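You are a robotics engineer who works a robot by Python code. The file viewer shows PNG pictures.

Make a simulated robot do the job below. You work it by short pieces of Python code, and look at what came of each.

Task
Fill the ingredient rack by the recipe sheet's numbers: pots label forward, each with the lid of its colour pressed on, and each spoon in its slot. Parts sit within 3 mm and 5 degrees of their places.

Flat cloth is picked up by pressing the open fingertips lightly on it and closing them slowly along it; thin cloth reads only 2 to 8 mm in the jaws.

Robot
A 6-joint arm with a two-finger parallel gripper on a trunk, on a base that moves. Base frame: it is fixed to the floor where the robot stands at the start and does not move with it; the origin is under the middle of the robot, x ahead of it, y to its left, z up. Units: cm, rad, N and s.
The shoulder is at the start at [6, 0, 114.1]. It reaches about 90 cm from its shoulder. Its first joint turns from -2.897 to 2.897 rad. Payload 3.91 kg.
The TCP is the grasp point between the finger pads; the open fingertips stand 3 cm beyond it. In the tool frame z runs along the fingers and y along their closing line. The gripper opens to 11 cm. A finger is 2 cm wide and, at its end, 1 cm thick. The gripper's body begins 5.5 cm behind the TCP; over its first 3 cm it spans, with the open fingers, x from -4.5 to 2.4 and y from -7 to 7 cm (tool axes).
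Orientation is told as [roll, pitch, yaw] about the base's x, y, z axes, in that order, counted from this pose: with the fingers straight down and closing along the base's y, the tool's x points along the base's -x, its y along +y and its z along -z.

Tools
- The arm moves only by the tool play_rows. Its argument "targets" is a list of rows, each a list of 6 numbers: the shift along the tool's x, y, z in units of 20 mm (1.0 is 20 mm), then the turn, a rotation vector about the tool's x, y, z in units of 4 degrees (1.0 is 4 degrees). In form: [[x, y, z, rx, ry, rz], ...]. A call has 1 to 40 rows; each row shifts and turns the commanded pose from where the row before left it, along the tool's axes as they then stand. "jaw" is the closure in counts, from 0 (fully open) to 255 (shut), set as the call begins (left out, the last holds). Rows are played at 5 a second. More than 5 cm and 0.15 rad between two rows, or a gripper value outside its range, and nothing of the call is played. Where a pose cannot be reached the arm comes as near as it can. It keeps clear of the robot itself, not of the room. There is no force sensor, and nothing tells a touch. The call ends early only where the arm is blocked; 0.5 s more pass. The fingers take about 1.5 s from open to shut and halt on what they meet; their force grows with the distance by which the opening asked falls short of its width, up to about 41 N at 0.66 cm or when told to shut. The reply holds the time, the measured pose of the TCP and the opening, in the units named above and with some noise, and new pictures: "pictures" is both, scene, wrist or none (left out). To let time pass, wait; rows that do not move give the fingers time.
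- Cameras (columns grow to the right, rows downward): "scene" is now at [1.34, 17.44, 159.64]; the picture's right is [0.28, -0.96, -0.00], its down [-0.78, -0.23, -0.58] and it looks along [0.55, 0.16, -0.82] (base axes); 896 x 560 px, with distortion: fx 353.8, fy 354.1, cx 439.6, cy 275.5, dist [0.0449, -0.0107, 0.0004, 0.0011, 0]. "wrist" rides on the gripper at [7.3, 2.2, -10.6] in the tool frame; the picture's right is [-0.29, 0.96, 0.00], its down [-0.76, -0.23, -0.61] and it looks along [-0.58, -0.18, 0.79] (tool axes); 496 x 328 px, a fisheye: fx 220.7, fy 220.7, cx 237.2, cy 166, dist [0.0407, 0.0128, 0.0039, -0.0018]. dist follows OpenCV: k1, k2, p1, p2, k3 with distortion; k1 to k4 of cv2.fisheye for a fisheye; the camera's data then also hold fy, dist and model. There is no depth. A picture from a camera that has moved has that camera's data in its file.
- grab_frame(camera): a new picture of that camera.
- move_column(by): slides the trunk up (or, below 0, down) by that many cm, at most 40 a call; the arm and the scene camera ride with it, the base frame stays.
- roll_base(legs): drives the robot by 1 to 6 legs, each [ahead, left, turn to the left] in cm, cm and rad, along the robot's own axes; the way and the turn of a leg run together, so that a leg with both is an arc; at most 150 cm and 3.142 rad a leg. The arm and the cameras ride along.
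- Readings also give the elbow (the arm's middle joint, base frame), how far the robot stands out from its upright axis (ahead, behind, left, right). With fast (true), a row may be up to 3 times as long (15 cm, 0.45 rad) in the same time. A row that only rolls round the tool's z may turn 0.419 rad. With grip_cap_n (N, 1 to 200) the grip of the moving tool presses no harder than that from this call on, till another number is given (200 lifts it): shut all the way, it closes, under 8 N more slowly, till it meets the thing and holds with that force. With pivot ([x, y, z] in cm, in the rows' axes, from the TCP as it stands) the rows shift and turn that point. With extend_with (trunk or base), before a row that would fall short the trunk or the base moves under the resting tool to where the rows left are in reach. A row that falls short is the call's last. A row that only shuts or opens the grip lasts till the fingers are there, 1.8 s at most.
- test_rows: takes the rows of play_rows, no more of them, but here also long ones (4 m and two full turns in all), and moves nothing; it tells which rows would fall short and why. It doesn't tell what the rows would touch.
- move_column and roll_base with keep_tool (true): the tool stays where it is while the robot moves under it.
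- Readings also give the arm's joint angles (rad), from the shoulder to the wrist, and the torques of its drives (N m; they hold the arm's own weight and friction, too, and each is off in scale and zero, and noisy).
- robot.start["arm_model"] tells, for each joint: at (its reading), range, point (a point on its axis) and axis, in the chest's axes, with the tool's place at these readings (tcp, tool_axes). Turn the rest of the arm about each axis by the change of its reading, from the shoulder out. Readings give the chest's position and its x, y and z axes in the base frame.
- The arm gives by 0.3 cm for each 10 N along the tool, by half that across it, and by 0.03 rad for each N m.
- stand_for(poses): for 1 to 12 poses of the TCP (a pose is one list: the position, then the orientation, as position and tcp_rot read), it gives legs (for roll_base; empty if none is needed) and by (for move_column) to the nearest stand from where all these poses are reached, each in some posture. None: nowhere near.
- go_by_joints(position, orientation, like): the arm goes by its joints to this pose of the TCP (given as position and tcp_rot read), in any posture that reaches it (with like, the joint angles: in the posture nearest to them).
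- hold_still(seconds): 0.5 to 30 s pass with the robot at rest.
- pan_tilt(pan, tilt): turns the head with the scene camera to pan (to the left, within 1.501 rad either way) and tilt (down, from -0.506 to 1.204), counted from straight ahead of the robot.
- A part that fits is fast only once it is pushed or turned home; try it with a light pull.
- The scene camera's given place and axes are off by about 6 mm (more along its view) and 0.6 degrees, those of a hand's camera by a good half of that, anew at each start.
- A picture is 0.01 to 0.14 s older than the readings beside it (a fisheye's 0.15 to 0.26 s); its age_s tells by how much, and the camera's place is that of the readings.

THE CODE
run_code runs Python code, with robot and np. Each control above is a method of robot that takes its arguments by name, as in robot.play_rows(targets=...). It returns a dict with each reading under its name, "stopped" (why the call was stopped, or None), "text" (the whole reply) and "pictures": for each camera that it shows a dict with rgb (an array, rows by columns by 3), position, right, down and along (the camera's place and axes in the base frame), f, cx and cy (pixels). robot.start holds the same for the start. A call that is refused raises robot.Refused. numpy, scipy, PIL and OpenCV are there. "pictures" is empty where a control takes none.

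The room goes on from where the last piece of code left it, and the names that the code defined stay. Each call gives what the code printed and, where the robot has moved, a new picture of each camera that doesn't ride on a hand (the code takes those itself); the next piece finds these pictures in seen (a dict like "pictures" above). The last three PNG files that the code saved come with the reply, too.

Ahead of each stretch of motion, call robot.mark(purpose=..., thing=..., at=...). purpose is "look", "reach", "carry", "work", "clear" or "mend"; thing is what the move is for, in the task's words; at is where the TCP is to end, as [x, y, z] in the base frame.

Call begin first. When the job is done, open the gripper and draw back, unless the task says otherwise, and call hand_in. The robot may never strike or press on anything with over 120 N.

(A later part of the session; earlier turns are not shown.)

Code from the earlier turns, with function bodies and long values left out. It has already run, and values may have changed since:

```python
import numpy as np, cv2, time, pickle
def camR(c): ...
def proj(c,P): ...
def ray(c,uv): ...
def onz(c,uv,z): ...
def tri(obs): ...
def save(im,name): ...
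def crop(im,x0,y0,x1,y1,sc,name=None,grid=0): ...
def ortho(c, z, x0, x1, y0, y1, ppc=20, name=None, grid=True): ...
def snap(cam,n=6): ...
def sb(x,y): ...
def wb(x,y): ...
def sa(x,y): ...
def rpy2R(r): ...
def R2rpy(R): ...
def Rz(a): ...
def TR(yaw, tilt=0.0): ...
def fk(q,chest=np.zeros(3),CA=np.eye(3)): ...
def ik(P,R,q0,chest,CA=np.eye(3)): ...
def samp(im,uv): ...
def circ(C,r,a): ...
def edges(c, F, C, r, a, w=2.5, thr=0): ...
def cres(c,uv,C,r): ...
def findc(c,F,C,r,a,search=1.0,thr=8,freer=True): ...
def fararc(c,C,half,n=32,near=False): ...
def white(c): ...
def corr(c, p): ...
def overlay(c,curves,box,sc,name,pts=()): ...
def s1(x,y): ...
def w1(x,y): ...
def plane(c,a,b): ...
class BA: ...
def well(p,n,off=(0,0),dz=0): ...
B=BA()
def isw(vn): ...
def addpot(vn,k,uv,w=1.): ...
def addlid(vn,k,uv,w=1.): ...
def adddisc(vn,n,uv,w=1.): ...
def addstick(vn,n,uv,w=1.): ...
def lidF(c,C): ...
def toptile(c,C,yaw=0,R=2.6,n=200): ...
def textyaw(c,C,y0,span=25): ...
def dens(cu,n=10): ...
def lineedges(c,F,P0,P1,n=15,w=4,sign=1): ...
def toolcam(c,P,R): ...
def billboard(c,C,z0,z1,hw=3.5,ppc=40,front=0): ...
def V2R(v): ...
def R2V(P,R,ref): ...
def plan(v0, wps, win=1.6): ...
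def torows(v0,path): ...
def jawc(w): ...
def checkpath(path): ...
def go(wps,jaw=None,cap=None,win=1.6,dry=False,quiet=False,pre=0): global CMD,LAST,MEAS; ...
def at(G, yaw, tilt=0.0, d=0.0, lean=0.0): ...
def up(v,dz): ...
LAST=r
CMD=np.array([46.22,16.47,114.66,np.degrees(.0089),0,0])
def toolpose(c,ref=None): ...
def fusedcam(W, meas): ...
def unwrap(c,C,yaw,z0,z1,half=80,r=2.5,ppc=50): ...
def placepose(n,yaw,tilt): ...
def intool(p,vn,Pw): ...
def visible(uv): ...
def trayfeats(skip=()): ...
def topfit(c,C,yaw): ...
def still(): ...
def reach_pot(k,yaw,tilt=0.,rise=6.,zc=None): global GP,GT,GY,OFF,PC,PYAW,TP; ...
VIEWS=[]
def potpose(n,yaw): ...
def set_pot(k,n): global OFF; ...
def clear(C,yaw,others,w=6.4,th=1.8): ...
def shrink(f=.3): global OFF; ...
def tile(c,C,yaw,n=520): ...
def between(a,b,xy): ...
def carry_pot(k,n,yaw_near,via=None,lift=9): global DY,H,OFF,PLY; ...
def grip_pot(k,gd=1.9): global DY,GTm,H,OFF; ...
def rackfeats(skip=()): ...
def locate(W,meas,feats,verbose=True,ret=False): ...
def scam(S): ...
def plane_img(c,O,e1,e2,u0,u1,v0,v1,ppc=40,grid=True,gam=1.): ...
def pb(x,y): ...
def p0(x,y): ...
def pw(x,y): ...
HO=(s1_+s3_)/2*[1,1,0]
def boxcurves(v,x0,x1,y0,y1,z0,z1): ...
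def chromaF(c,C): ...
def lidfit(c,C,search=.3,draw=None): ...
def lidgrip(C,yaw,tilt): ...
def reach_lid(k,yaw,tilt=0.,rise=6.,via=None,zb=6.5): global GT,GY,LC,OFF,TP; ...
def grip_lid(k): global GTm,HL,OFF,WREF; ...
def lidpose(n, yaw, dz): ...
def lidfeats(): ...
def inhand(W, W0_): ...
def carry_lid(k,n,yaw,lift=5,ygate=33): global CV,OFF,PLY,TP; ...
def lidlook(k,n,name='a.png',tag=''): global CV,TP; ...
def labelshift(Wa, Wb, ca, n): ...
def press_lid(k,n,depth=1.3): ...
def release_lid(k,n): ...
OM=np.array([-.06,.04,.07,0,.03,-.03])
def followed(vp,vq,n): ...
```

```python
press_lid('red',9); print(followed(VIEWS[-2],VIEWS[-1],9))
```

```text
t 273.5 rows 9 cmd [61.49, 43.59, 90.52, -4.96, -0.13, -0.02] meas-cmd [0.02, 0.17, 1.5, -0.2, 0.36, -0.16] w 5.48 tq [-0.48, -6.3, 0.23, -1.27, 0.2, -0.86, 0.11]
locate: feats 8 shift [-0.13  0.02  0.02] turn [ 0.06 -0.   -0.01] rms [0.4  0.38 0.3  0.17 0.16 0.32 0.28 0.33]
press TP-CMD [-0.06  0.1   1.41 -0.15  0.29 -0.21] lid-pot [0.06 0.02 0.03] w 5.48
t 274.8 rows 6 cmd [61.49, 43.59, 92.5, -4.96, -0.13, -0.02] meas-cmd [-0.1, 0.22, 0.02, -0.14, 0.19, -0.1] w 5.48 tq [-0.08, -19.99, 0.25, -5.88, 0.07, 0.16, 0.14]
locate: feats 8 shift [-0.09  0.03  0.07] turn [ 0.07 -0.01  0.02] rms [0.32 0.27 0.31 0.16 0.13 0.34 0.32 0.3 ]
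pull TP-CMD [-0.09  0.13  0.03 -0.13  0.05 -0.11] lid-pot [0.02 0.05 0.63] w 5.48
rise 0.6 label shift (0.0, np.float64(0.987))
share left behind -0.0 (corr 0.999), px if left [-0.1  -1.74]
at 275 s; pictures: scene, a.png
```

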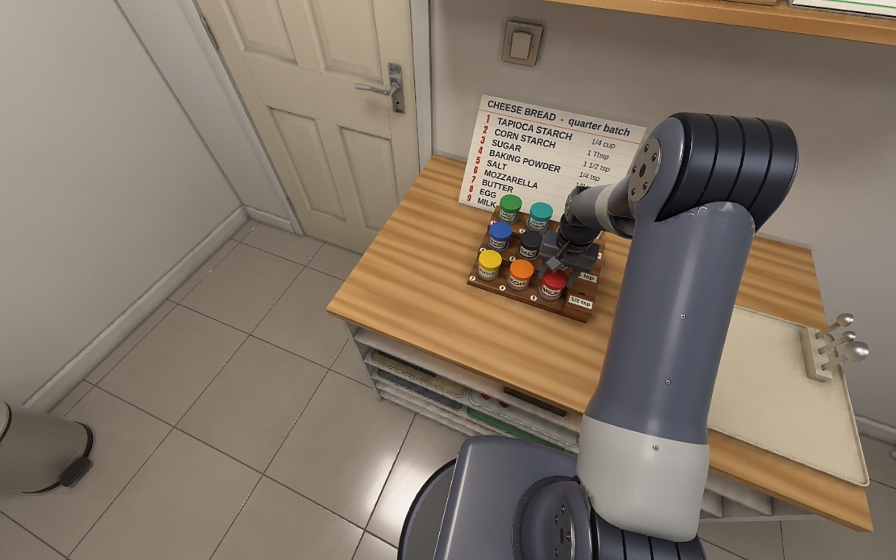

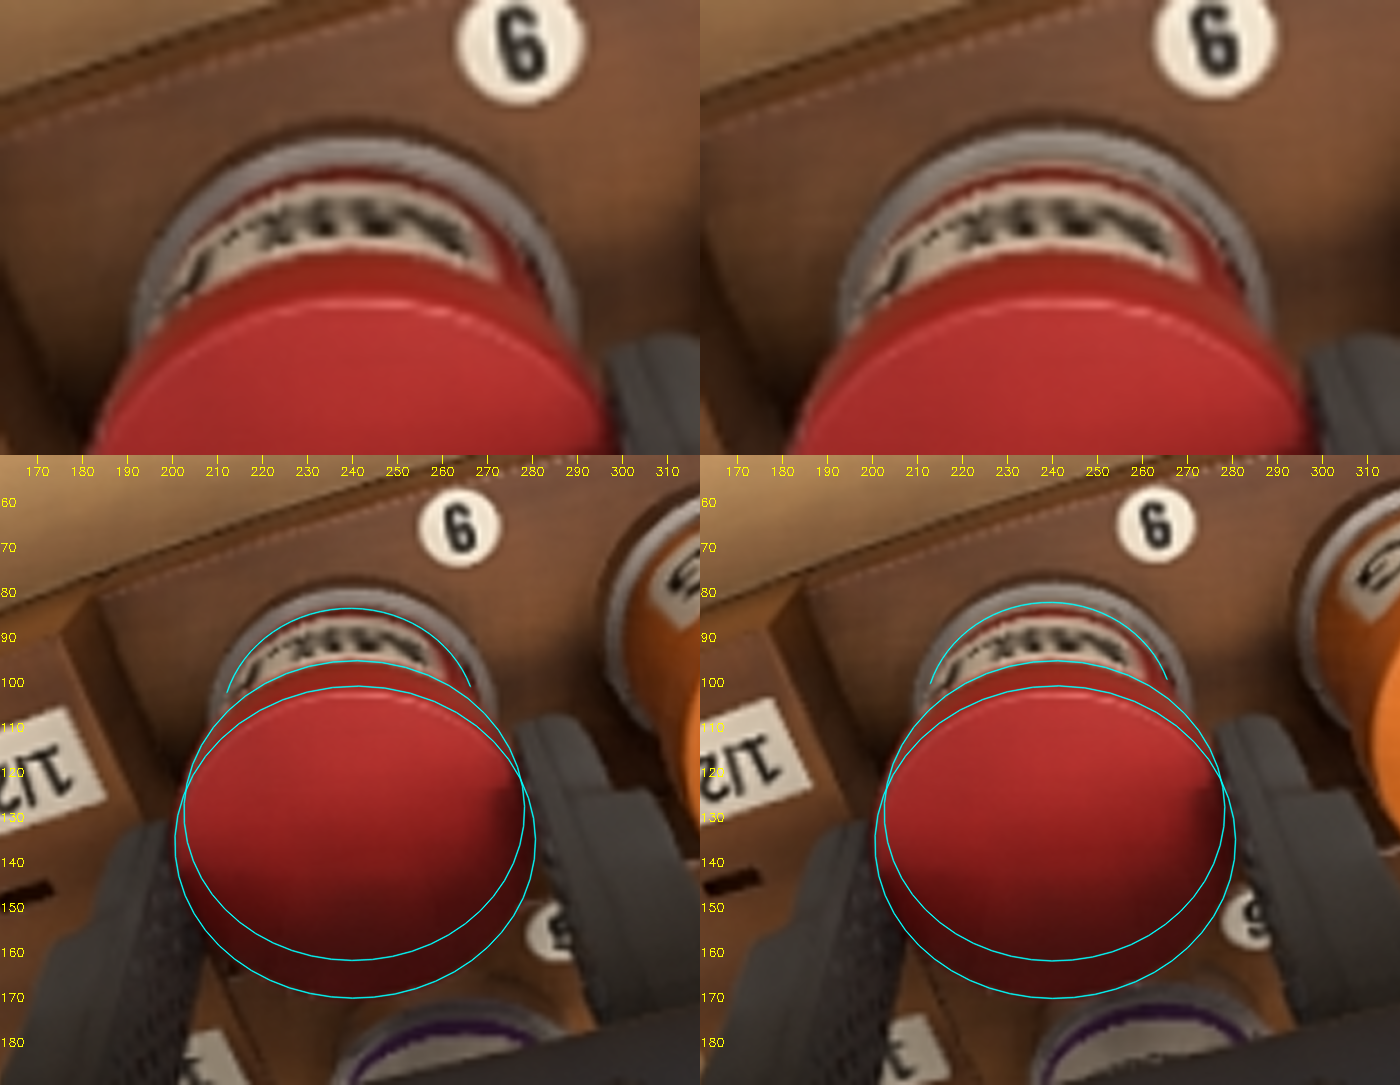

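```python
release_lid('red',9)
ry=B.p['rack'][3]; r1=Rz(ry)[:,0]; r2=Rz(ry)[:,1]; RO=np.r_[B.p['rack'][:2],0]
def slotP(i,x=1.0,y=-15.2,z=86.0): return RO+r1*(x+8*i)+r2*y+[0,0,z]
def slotcent(c,P):
    im=plane_img(c,P,-r2,r1,-1.6,1.6,-1.3,1.3,50,grid=False).astype(float).mean(2)
    bg=np.median(im); m=im<bg*.6
    n,lab,st,cen=cv2.connectedComponentsWithStats(m.astype(np.uint8)); best=None
    for j in range(1,n):
        x,y,w,h,a=st[j]
        if 50<w<90 and 10<h<35 and x>0 and y>0 and x+w<160 and y+h<130: best=j
    if best is None: return None
    mm=cv2.dilate((lab==best).astype(np.uint8),np.ones((7,7)))>0; lo=np.percentile(im[lab==best],20); wgt=np.clip((bg-im)/(bg-lo),0,1)*mm
    Y,X=np.mgrid[:130,:160]; cx=(wgt*X).sum()/wgt.sum(); cy=(wgt*Y).sum()/wgt.sum()
    return P-r2*((cx+.5)/50-1.6)+r1*(1.3-(cy+.5)/50),st[best,2]/50,st[best,3]/50
SO={-1:[],0:[],1:[]}
for v in VIEWS:
    if v[4]['position'][1]<25: continue
    for i in SO:
        P=slotP(i); uv=proj(v[4],np.array([P+r2*.8,P-r2*.8]))
        if not visible(uv).all() or np.linalg.norm(P-v[4]['position'])>26: continue
        s=slotcent(v[4],P)
        if s: SO[i].append((v,proj(v[4],s[0]),s[1:]))
SL={}
for i in SO:
    P,e=tri([(o[0][4],o[1]) for o in SO[i]]); SL[i]=P
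    print(i,len(SO[i]),P.round(3),((P-RO)@r1-8*i).round(3),((P-RO)@r2).round(3),np.abs(e).mean(0),np.median([o[2] for o in SO[i]],0))
    print([(o[0][0],o[0][1],ee.tolist()) for o,ee in zip(SO[i],e)])
tl=[]
for i in SO:
    os_=sorted(SO[i],key=lambda o:np.linalg.norm(o[0][4]['position']-SL[i]))[:4]
    tl.append(np.hstack([plane_img(o[0][4],SL[i],-r2,r1,-1.5,1.5,-1,1,120) for o in os_]))
save(np.vstack(tl),'a.png')
```

```text
t 276.4 rows 1 cmd [61.49, 43.59, 91.6, -4.96, -0.13, -0.02] meas-cmd [-0.05, 0.05, 0.08, -0.14, 0.25, -0.27] w 6.89 tq [-0.51, -20.39, 0.31, -5.4, -0.05, 0.02, 0.21]
locate: feats 6 shift [-0.05  0.13 -0.05] turn [0.09 0.03 0.05] rms [0.35 0.35 0.19 0.15 0.37 0.36]
-1 12 [61.652 36.391 86.422] 0.798 -15.268 [0.05083333 0.05416667] [1.4  0.46]
[('set', 'pink', [-0.01, 0.08]), ('over', 'black', [-0.06, -0.07]), ('over', 'purple', [0.01, -0.1]), ('set', 'purple', [0.12, -0.0]), ('lset', 'black', [-0.01, -0.11]), ('lover', 'purple', [-0.11, -0.02]), ('lpress', 'purple', [-0.06, -0.05]), ('lpull', 'purple', [0.06, 0.03]), ('lset', 'purple', [-0.04, -0.05]), ('lpress', 'orange', [0.03, 0.02]), ('lpull', 'orange', [0.02, 0.06]), ('lset', 'orange', [0.08, 0.06])]
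0 15 [69.609 35.658 86.41 ] 0.788 -15.334 [0.38866667 0.188     ] [1.32 0.44]
[('set', 'teal', [-0.18, 0.03]), ('over', 'pink', [-0.2, 0.31]), ('set', 'pink', [-0.08, 0.25]), ('over', 'black', [-0.06, -0.13]), ('set', 'black', [0.0, -0.23]), ('over', 'red', [0.09, 0.37]), ('set', 'red', [0.2, 0.23]), ('lover', 'pink', [0.92, -0.36]), ('lpress', 'pink', [-0.51, 0.27]), ('lpull', 'pink', [1.27, -0.14]), ('lset', 'pink', [1.06, -0.3]), ('lover', 'purple', [-0.44, 0.06]), ('lpress', 'purple', [-0.39, 0.03]), ('lpull', 'purple', [-0.16, 0.08]), ('lset', 'purple', [-0.27, -0.03])]
1 3 [77.882 34.662 85.711] 1.116 -15.635 [0.13666667 0.06666667] [1.34 0.42]
[('lpress', 'pink', [-0.21, 0.06]), ('lpull', 'pink', [0.18, 0.04]), ('lset', 'pink', [0.02, -0.1])]
Traceback (most recent call last):
  File "code79", line 33, in <module>
    save(np.vstack(tl),'a.png')
         ~~~~~~~~~^^^^
ValueError: all the input array dimensions except for the concatenation axis must match exactly, but along dimension 1, the array at index 0 has size 1440 and the array at index 2 has size 1080
at 276 s; pictures: scene, b.png
```

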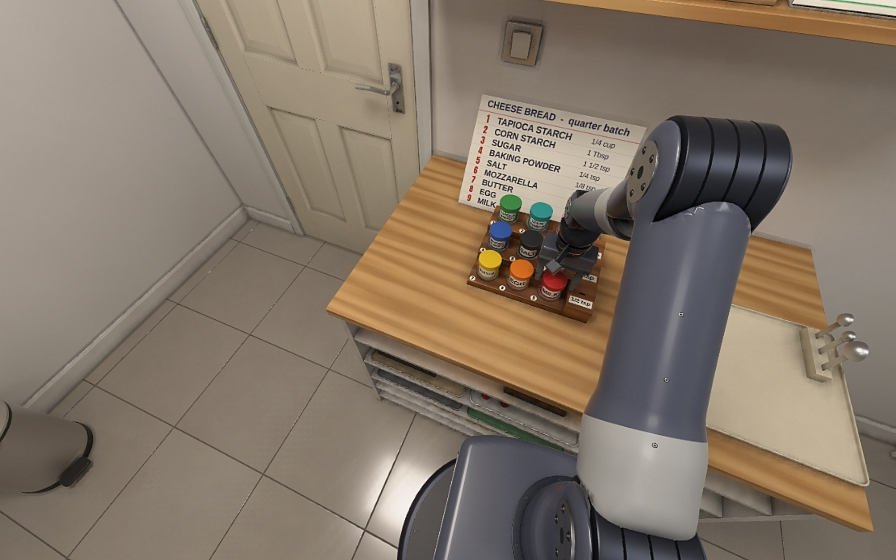

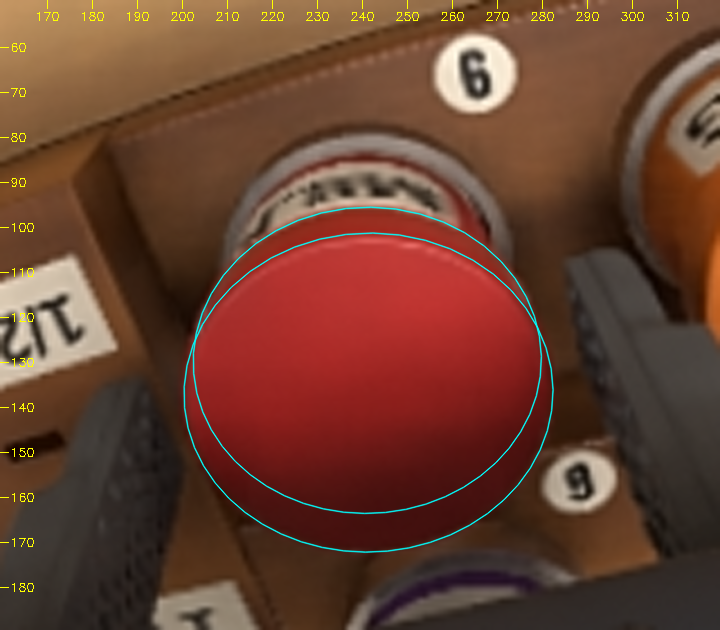

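```python
ZS=86.43
def slotP(i,x=.8,y=-15.28,z=ZS): return RO+r1*(x+8*i)+r2*y+[0,0,z]
SO={-1:[],0:[],1:[]}
for v in VIEWS:
    if v[4]['position'][1]<25: continue
    for i in SO:
        P=slotP(i); uv=proj(v[4],np.array([P+r2*.75,P-r2*.75]))
        if not visible(uv).all() or np.linalg.norm(P-v[4]['position'])>26: continue
        s=slotcent(v[4],P)
        if s: SO[i].append((v,s[0]-P,s[1:]))
tl=[]
for i in SO:
    d=np.array([[o[1]@r1,o[1]@r2,*o[2]] for o in SO[i]]); print(i,len(d),np.median(d,0).round(3),d.std(0).round(3))
    os_=sorted(SO[i],key=lambda o:np.linalg.norm(o[0][4]['position']-slotP(i)))[::2][:3]
    tl.append(np.hstack([plane_img(o[0][4],slotP(i),-r2,r1,-1.5,1.5,-1,1,140) for o in (os_*3)[:3]]))
save(np.vstack(tl),'a.png')
ch=np.array(LAST['chest position']); CA=np.array(LAST['chest axes']).T
for th in(45,50,55,60):
  for nm,P,yaw in[('pick1',(59,-12.8,88.2),-5.7),('pick3',(66.85,-13.6,88.2),-5.7),('slot1',slotP(1)+[0,0,6.5],85.2),('slot1low',slotP(1)+[0,0,2.5],85.2),('slot3',slotP(-1)+[0,0,2.5],85.2)]:
    v=at(P,yaw,th,2.1); q,e=ik(v[:3],V2R(v),[.5,1.3,0,.8,.8,1,-1.5],ch,CA); _,_,js=fk(q,ch,CA); print(th,nm,q.round(2),round(e,2),'wrist',js[5].round(0),'elbow',js[3].round(0))
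```

```text
-1 12 [1.00e-03 1.70e-02 1.36e+00 4.60e-01] [0.008 0.006 0.018 0.013]
0 15 [-0.01  -0.017  1.3    0.44 ] [0.018 0.059 0.029 0.012]
1 3 [-0.053 -0.004  1.3    0.42 ] [0.004 0.023 0.009 0.016]
45 pick1 [ 1.01  1.27  0.    0.98  1.11  0.67 -1.74] 0.0 wrist [ 43. -11. 104.] elbow [ 30.   9. 128.]
45 pick3 [ 0.91  1.41  0.    0.67  0.93  0.69 -1.43] 0.0 wrist [ 51. -12. 104.] elbow [ 34.  10. 123.]
45 slot1 [ 0.29  1.46  0.    0.39  0.77  1.51 -1.91] 0.0 wrist [ 76.  19. 109.] elbow [ 46.  28. 121.]
45 slot1low [ 0.29  1.54  0.    0.35  0.77  1.48 -1.93] 0.0 wrist [ 76.  19. 105.] elbow [ 46.  28. 118.]
45 slot3 [ 0.35  1.14  0.    1.28  0.85  1.15 -2.36] 0.0 wrist [ 60.  20. 105.] elbow [ 42.  27. 132.]
50 pick1 [ 1.03  1.29  0.    1.    1.29  0.69 -1.91] 0.0 wrist [ 42. -11. 103.] elbow [ 30.   9. 127.]
50 pick3 [ 0.93  1.41  0.    0.71  1.12  0.67 -1.61] 0.0 wrist [ 50. -12. 103.] elbow [ 33.  10. 123.]
50 slot1 [ 0.31  1.5   0.    0.35  0.85  1.55 -1.92] 0.0 wrist [ 76.  18. 107.] elbow [ 46.  27. 120.]
50 slot1low [ 0.31  1.59  0.    0.29  0.85  1.53 -1.94] 0.0 wrist [ 76.  18. 103.] elbow [ 46.  27. 116.]
50 slot3 [ 0.37  1.17  0.    1.26  0.9   1.21 -2.41] 0.0 wrist [ 60.  19. 103.] elbow [ 42.  26. 131.]
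55 pick1 [ 1.04  1.31  0.    1.02  1.45  0.73 -2.07] 0.0 wrist [ 41. -11. 101.] elbow [ 29.   8. 126.]
55 pick3 [ 0.94  1.42  0.    0.74  1.3   0.68 -1.79] 0.0 wrist [ 48. -12. 101.] elbow [ 33.   9. 122.]
55 slot1 [ 0.33  1.55  0.    0.3   0.92  1.6  -1.93] 0.0 wrist [ 76.  17. 106.] elbow [ 46.  26. 118.]
55 slot1low [ 0.33  1.64  0.    0.22  0.92  1.59 -1.94] 0.0 wrist [ 76.  17. 102.] elbow [ 46.  26. 114.]
55 slot3 [ 0.4   1.22  0.    1.23  0.95  1.29 -2.45] 0.0 wrist [ 60.  18. 102.] elbow [ 42.  25. 130.]
60 pick1 [ 1.06  1.33  0.    1.03  1.59  0.78 -2.2 ] 0.0 wrist [ 40. -11. 100.] elbow [ 29.   8. 126.]
60 pick3 [ 0.95  1.44  0.    0.76  1.48  0.71 -1.96] 0.0 wrist [ 47. -12. 100.] elbow [ 33.   9. 122.]
60 slot1 [ 0.34  1.6   0.    0.24  1.    1.64 -1.93] 0.0 wrist [ 76.  16. 104.] elbow [ 46.  26. 116.]
60 slot1low [ 0.34  1.71  0.    0.13  1.    1.64 -1.93] 0.0 wrist [ 76.  16. 100.] elbow [ 46.  26. 112.]
60 slot3 [ 0.42  1.26  0.    1.19  1.    1.36 -2.48] 0.0 wrist [ 60.  17. 100.] elbow [ 43.  24. 128.]
at 276 s; pictures: a.png
```

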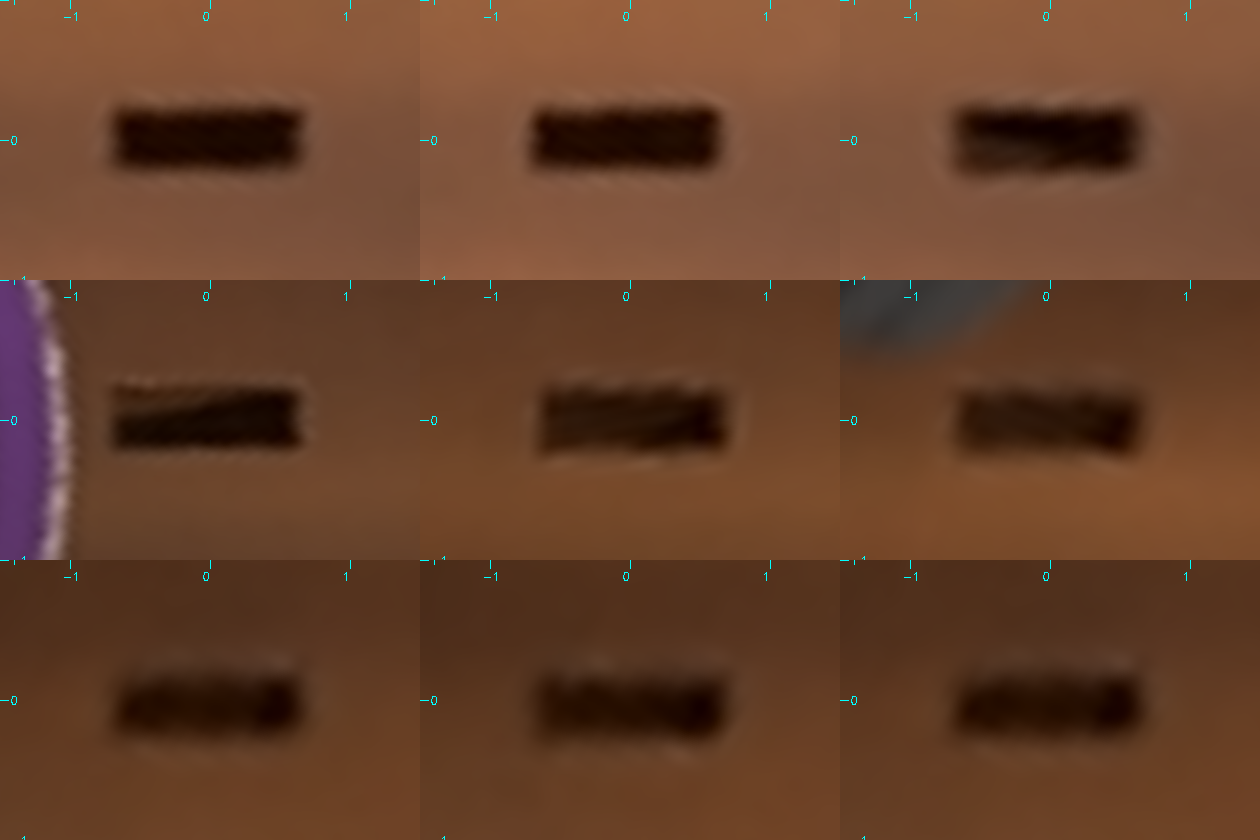

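```python
hy=np.radians(-5.7); e1=Rz(hy)[:,0]; e2=Rz(hy)[:,1]
cand=[]
for v in VIEWS:
    P=np.array([HO+e1*x+[0,0,84.6] for x in(-4,0,4)]); uv=proj(v[4],P); ok=(uv[:,1]<216-(uv[:,0]-110)*57/265-3)|(uv[:,0]<90)|(uv[:,0]>410); ok&=(uv[:,0]>5)&(uv[:,0]<490)&(uv[:,1]>5)&(np.hypot(uv[:,0]-237,uv[:,1]-166)<245)
    if ok.any() and np.linalg.norm(v[4]['position']-P[1])<32: cand.append(v); print(v[0],v[1],ok,v[4]['position'].round(1))
ims=[plane_img(v[4],HO+[0,0,84.57],-e2,e1,-3,3,-7.5,7.5,36) for v in cand]
ims+= [np.zeros_like(ims[0])]*((-len(ims))%7)
save(np.vstack([np.hstack(ims[i:i+7]) for i in range(0,len(ims),7)]),'a.png')
```

```text
lhover green [ True  True  True] [59.6  9.2 98. ]
lgrip green [ True  True False] [59.6  9.2 95.2]
lhover pink [ True  True  True] [59.4  1.4 98.2]
lgrip pink [ True  True False] [59.6  1.6 95.3]
lhover black [ True False False] [52.6  7.2 99.4]
lgrip black [ True False False] [52.6  7.5 96.6]
at 276 s; pictures: a.png
```

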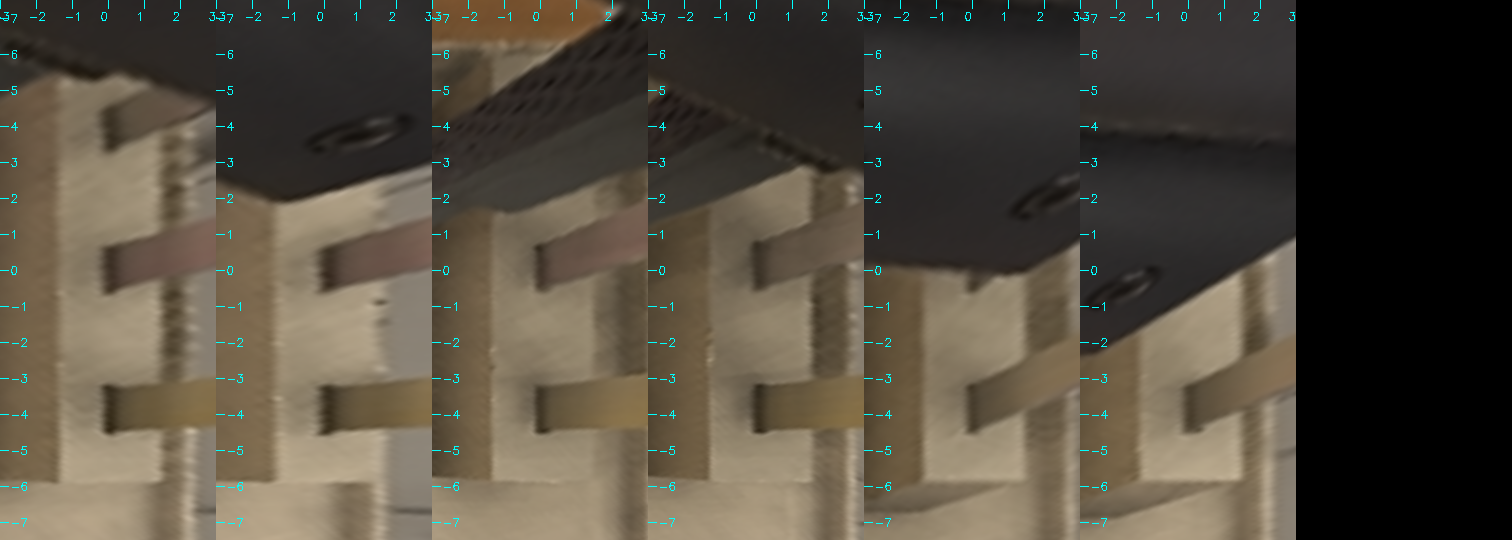

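```python
TH=50.; HY=np.degrees(hy)
SPN={'big':(-3.85,88.2,1,'1 Tbsp spoon'),'small':(.08,88.6,-1,'1/2 tsp spoon'),'mid':(4.02,88.5,0,'1 tsp spoon')}
HV=-.05
def spoongrip(s):
    u,zg,_,_=SPN[s]; return at(HO+e1*u+e2*HV+[0,0,zg],HY,TH,2.05)
def back(v,d): return np.r_[v[:3]-d*V2R(v)[:,2],v[3:]]
g=spoongrip('big'); OFF=OM.copy(); print(g)
wps=[(up(CMD,4),3),(back(g-OFF,9),4.7),(back(g-OFF,3.5),2.),(back(g-OFF,3.45),.03)]
path=go(wps,dry=True)
for v in path[-9:]:
    p=V2R(v).T@(HO-3.87*e1+.3*e2+[0,0,92.55]-v[:3]); print([round(np.linalg.norm(np.maximum(np.abs(p-[0,s*2.75,-1.25])-[1,.75,4.25],0))-2.05,2) for s in(1,-1)],end=' ')
```

```text
[ 57.51554985 -12.72752499  89.5177146   -5.7         50.
   0.        ]
20 rows; ik err 0.0 qmin [-0.11  0.76  0.    1.09 -0.01  0.33 -1.98] qmax [1.11 1.22 0.   1.7  1.29 0.85 0.2 ]
[[ 61.5  43.6  92.5  -5.   -0.1  -0. ]
 [ 61.4  43.   94.7  -5.    0.4  -0. ]
 [ 60.8  40.   95.6  -5.    3.1  -0. ]
 [ 59.9  35.5  95.5  -5.1   7.1  -0. ]
 [ 59.1  31.   95.5  -5.1  11.2  -0. ]
 [ 58.2  26.6  95.5  -5.2  15.2  -0. ]
 [ 57.3  22.1  95.5  -5.2  19.2   0. ]
 [ 56.5  17.6  95.4  -5.3  23.3   0. ]
 [ 55.6  13.1  95.4  -5.4  27.3   0. ]
 [ 54.7   8.6  95.4  -5.4  31.3   0. ]
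 [ 53.9   4.2  95.3  -5.5  35.4   0. ]
 [ 53.   -0.3  95.3  -5.5  39.4   0. ]
 [ 52.1  -4.8  95.3  -5.6  43.4   0. ]
 [ 51.3  -9.2  95.2  -5.7  47.4   0. ]
 [ 51.4 -11.9  94.7  -5.7  49.7   0. ]
 [ 52.8 -12.3  93.5  -5.7  50.    0. ]
 [ 54.2 -12.4  92.3  -5.7  50.    0. ]
 [ 54.9 -12.5  91.7  -5.7  50.    0. ]
 [ 54.9 -12.5  91.7  -5.7  50.    0. ]
 [ 54.9 -12.5  91.7  -5.7  50.    0. ]]
every row is in reach
[np.float64(12.31), np.float64(7.29)] [np.float64(8.29), np.float64(4.11)] [np.float64(4.99), np.float64(3.34)] [np.float64(3.17), np.float64(3.24)] [np.float64(1.72), np.float64(2.1)] [np.float64(0.85), np.float64(1.34)] [np.float64(0.79), np.float64(1.28)] [np.float64(0.79), np.float64(1.28)] [np.float64(0.79), np.float64(1.28)]
at 276 s; pictures: scene
```

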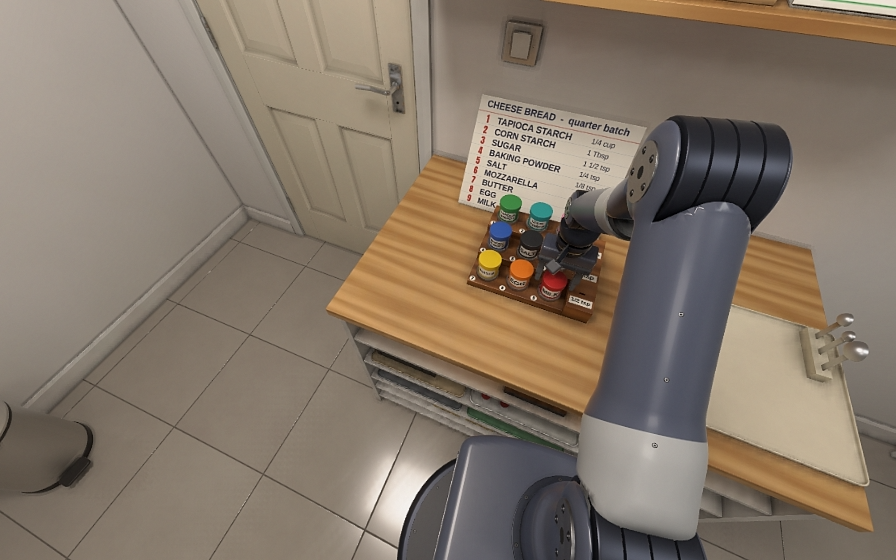

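```python
robot.mark(purpose='reach',thing='1 Tbsp spoon',at=g[:3].round(1).tolist())
go(wps)
def plaincam(W,meas): return locate(W,meas,[],verbose=False)
W=snap('wrist',6); c=plaincam(W,MEAS); VIEWS.append(('shover','big',W,MEAS.copy(),c)); TP=toolpose(c); print((TP-CMD).round(2))
def holdercurves(dv=0):
    O=HO+e2*(HV+dv); cs=[dens(np.array([O+e1*a+e2*b+[0,0,z] for a,b in[(-5.87,1.42),(6,1.42),(6,-1.42),(-5.87,-1.42),(-5.87,1.42)]])) for z in(84.57,82.27)]
    return cs+[np.array([O+e1*(u+a)+e2*b+[0,0,84.57] for a,b in[(-.675,.225),(.675,.225),(.675,-.225),(-.675,-.225),(-.675,.225)]]) for u in(-3.87,.05,4.0)]
crop(W['rgb'],0,0,496,260,2.6,'a.png',20)
overlay(c,holdercurves(),(170,60,310,200),7,'b.png')
```

```text
t 280.5 rows 20 cmd [54.95, -12.5, 91.67, -5.7, 49.97, 0.03] meas-cmd [-0.12, -0.08, 0.05, -0.26, -0.12, -0.03] w 6.89 tq [0.28, -23.6, 0.3, -5.71, 0.65, 0.32, 0.1]
[-0.08  0.01 -0.07 -0.24 -0.16 -0.07]
at 281 s; pictures: scene, a.png, b.png
```

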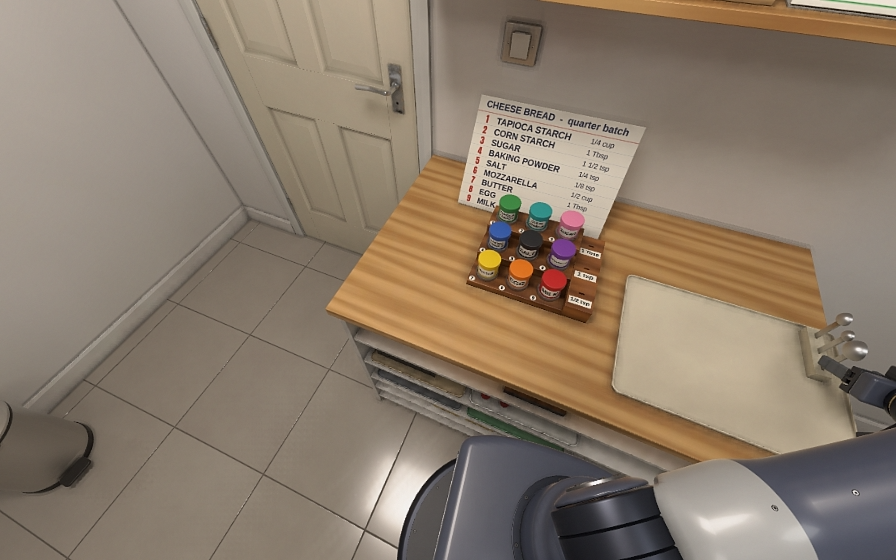

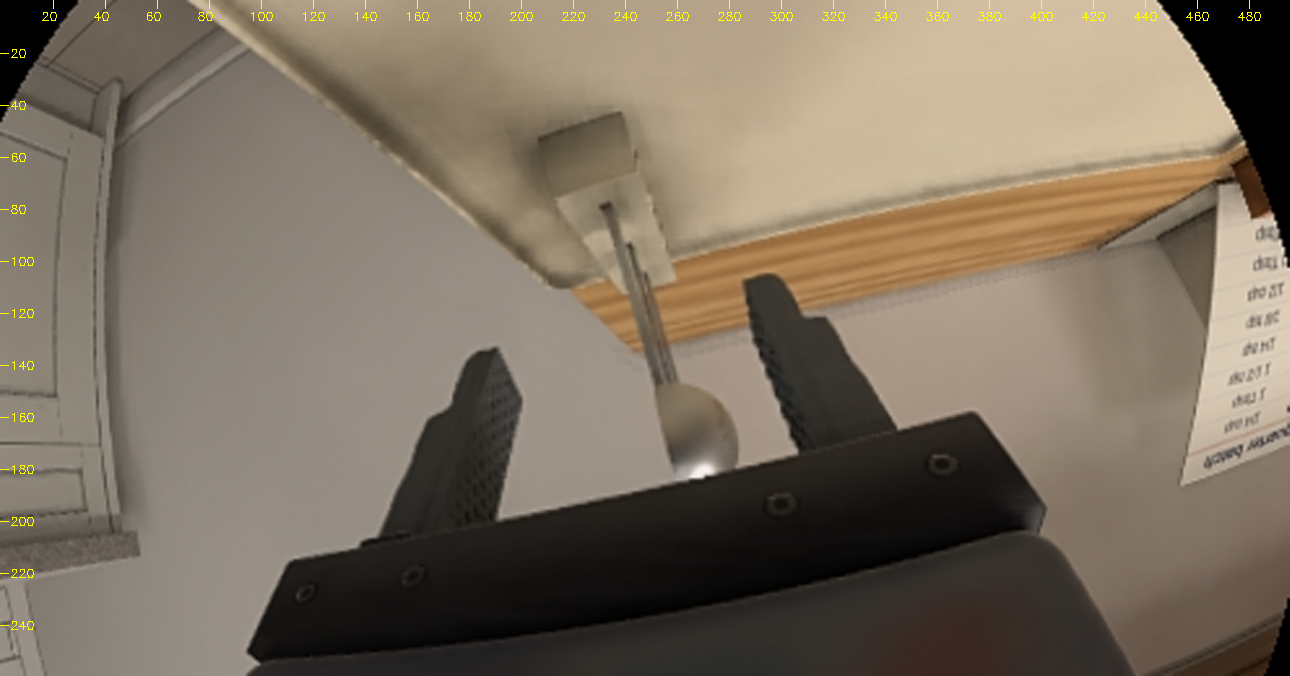

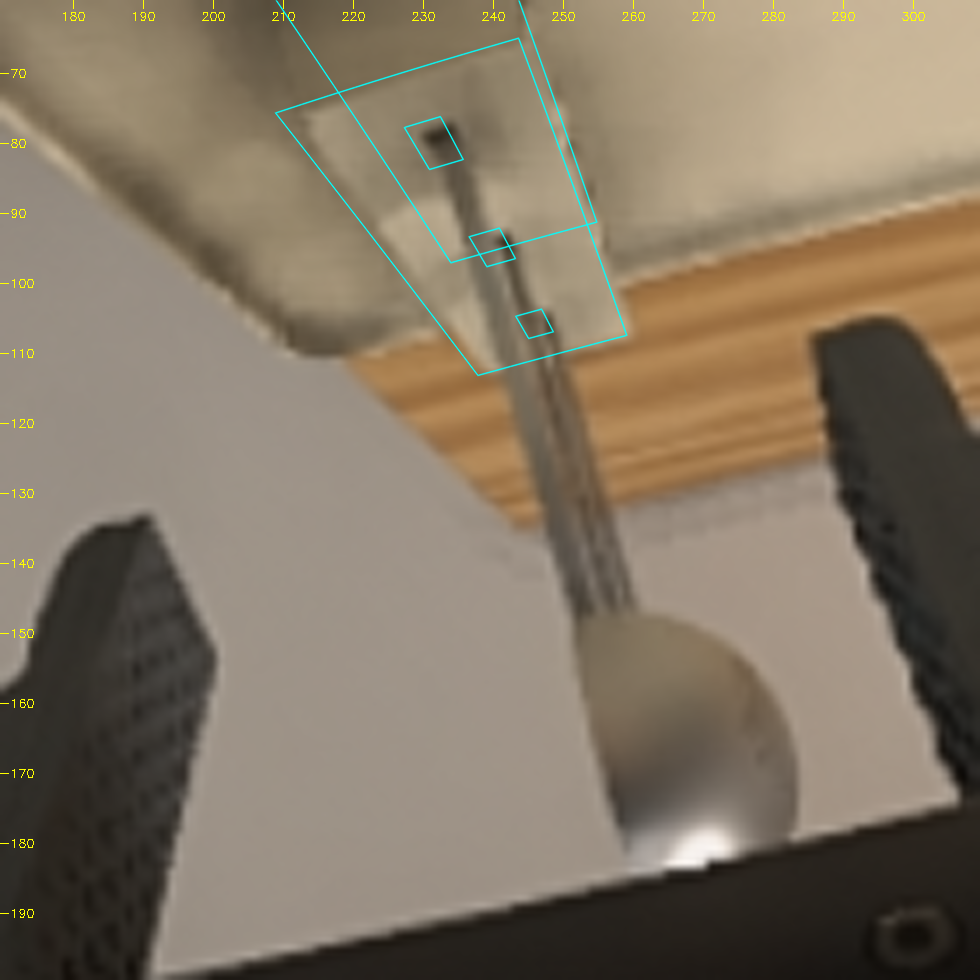

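```python
O=HO+e2*0
a=plane_img(c,O+[0,0,84.57],-e2,e1,-2.5,2.5,-7.5,0,100,gam=1.3)
b=plane_img(c,O-5.87*e1,-e2,[0,0,1],-2.5,2.5,80.5,88,100,gam=1.3)
d=plane_img(c,O-3.87*e1,-e2,[0,0,1],-2.5,2.5,84,91.5,100,gam=1.3)
save(np.hstack([a,b,d]),'a.png')
SC=scam(snap('scene',8))
save(np.hstack([plane_img(SC,HO,e1,[0,0,1],-10,6,82,97,55),crop(SC['rgb'],790,300,896,410,7.5)]),'b.png')
```

```text
at 281 s; pictures: a.png, b.png
```

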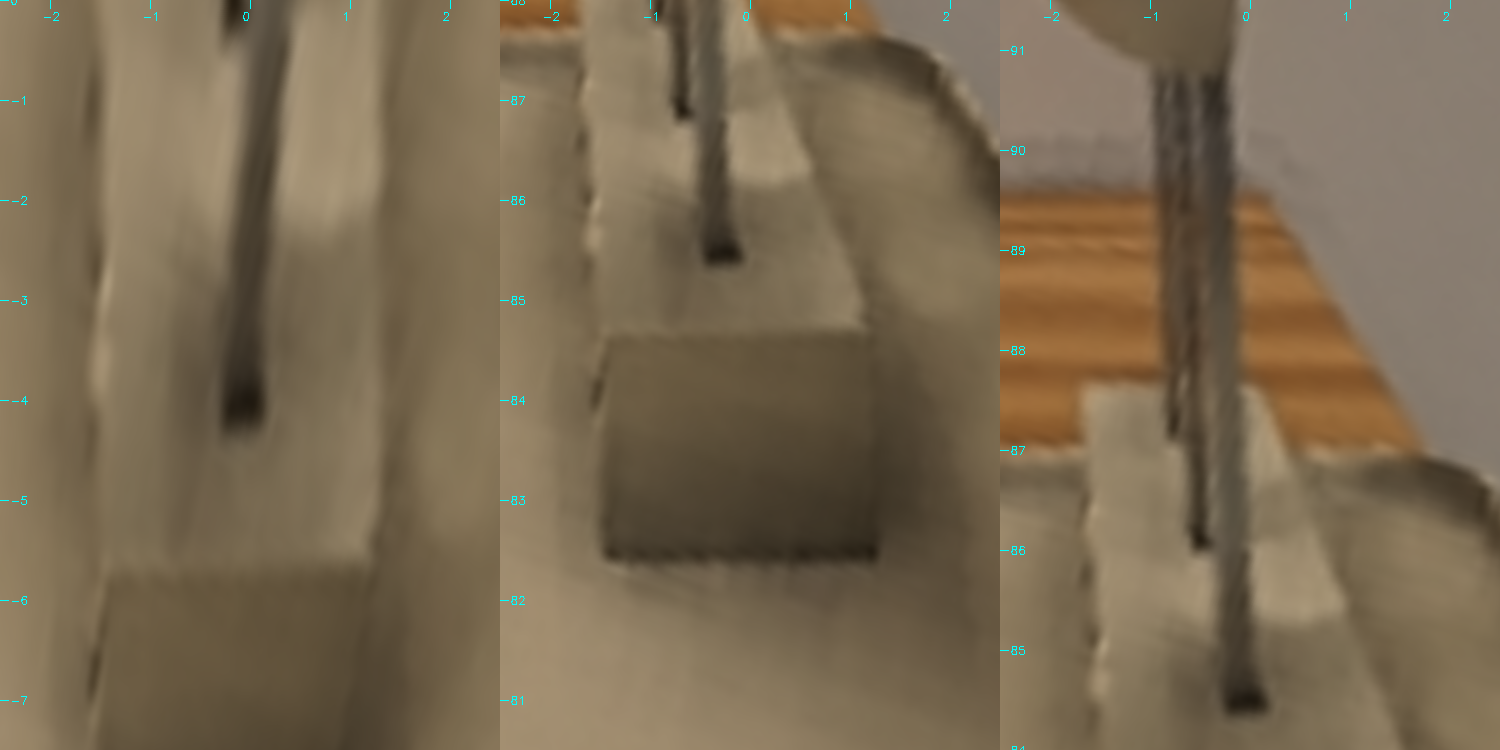

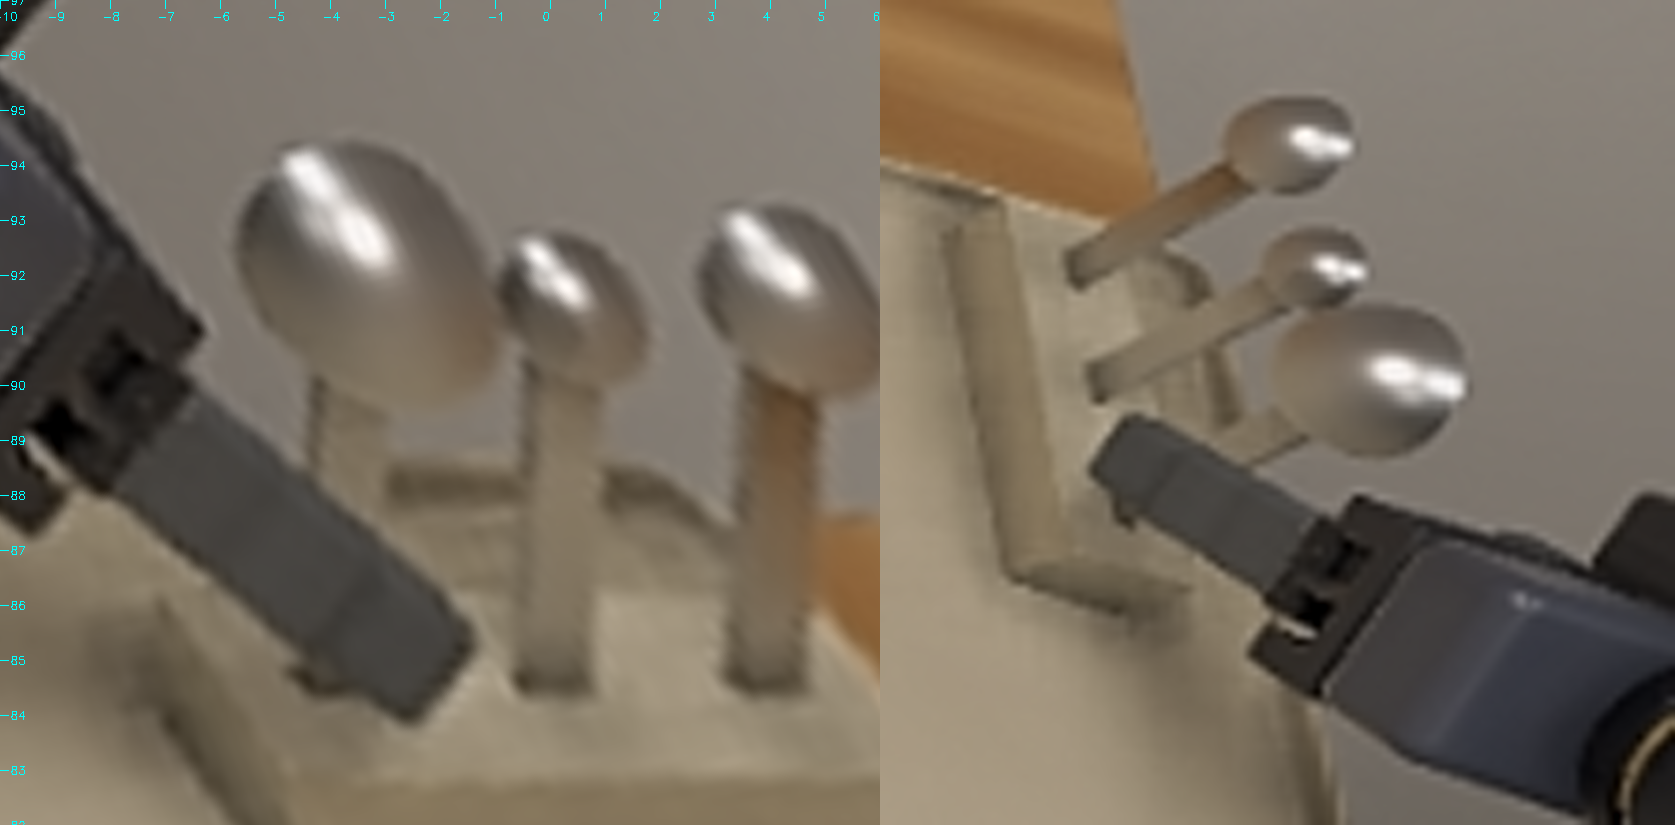

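```python
HV=.09; OFF=np.array([-.08,.03,.03,-.12,-.08,-.04]); g=spoongrip('big')
go([(g-OFF,1.3),(g-OFF+[0,0,-.01,0,0,0],.01)],jaw=jawc(5.0))
W=snap('wrist',6); c=plaincam(W,MEAS); VIEWS.append(('spre','big',W,MEAS.copy(),c)); TP=toolpose(c); print((TP-CMD).round(2))
def spoonviews(c,TP,u,name):
    # picture in the tool's own upright plane through the handle
    G=TP[:3]+2.05*V2R(TP)[:,2]; f1=Rz(np.radians(TP[3]))[:,0]; f2=Rz(np.radians(TP[3]))[:,1]
    a=plane_img(c,G*[1,1,0],-f2,[0,0,1],-3.5,3.5,G[2]-7,G[2]+4,80,gam=1.1); cv2.line(a,(280,0),(280,60),(255,0,0),1); cv2.line(a,(280,800),(280,880),(255,0,0),1)
    return a
SC=scam(snap('scene',6))
save(np.hstack([spoonviews(c,TP,0,None),plane_img(SC,HO+e2*2.5,e1,[0,0,1],-10,1,84,95,80)]),'a.png')
```

```text
t 282.3 rows 6 cmd [57.61, -12.62, 89.48, -5.58, 50.08, 0.04] meas-cmd [-0.17, 0.18, -0.15, -0.67, 0.05, -0.5] w 4.99 tq [-0.06, -24.65, 0.28, -5.89, 0.55, 0.39, 0.16]
[-0.17  0.13 -0.17 -0.72  0.01 -0.6 ]
at 282 s; pictures: scene, a.png
```

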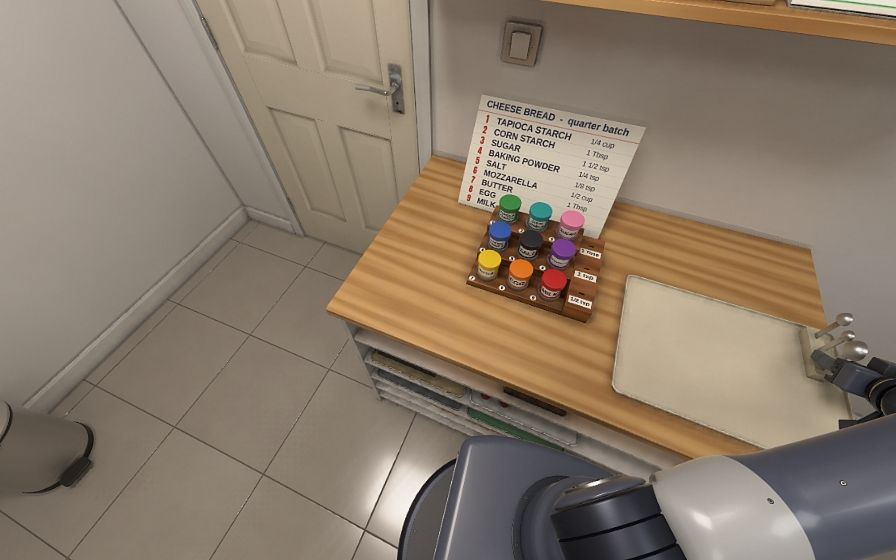

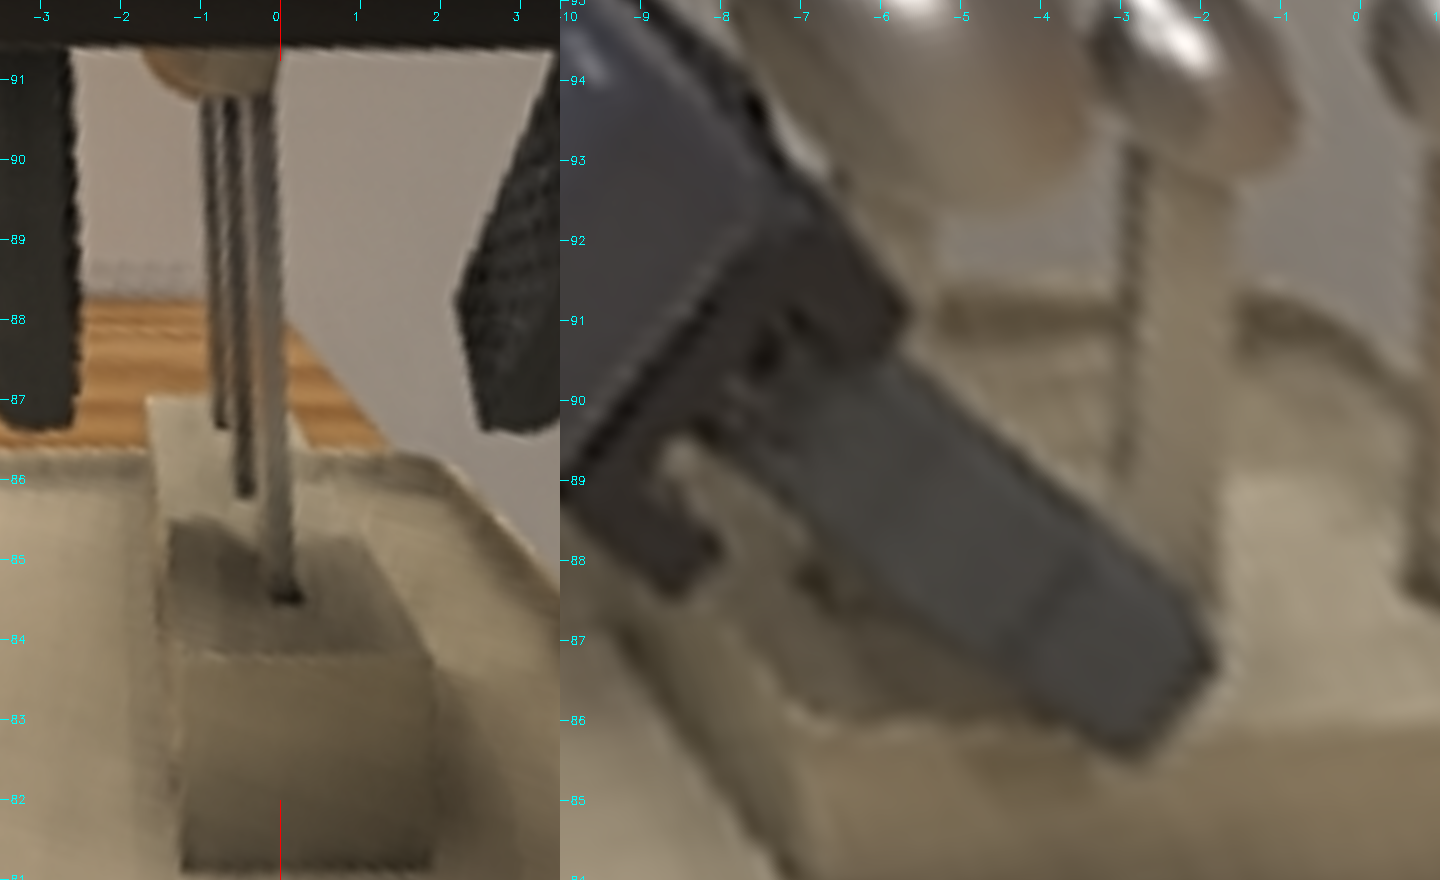

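```python
go([],jaw=255,cap=40,pre=1)
W=snap('wrist',6); c=plaincam(W,MEAS); VIEWS.append(('sgrip','big',W,MEAS.copy(),c)); TP=toolpose(c); print((TP-CMD).round(2))
SC=scam(snap('scene',6)); SGRIP=SC
save(np.hstack([spoonviews(c,TP,0,None),plane_img(SC,HO+e2*.09,e1,[0,0,1],-10,1,84,95,80)]),'a.png')
```

```text
t 283.7 rows 2 cmd [57.61, -12.62, 89.48, -5.58, 50.08, 0.04] meas-cmd [-0.13, 0.18, -0.12, -0.72, 0.05, -0.56] w 0.17 tq [-0.51, -23.89, 0.45, -5.74, 0.58, 0.55, 0.16]
[-0.14  0.13 -0.14 -0.78 -0.03 -0.65]
at 284 s; pictures: scene, a.png
```

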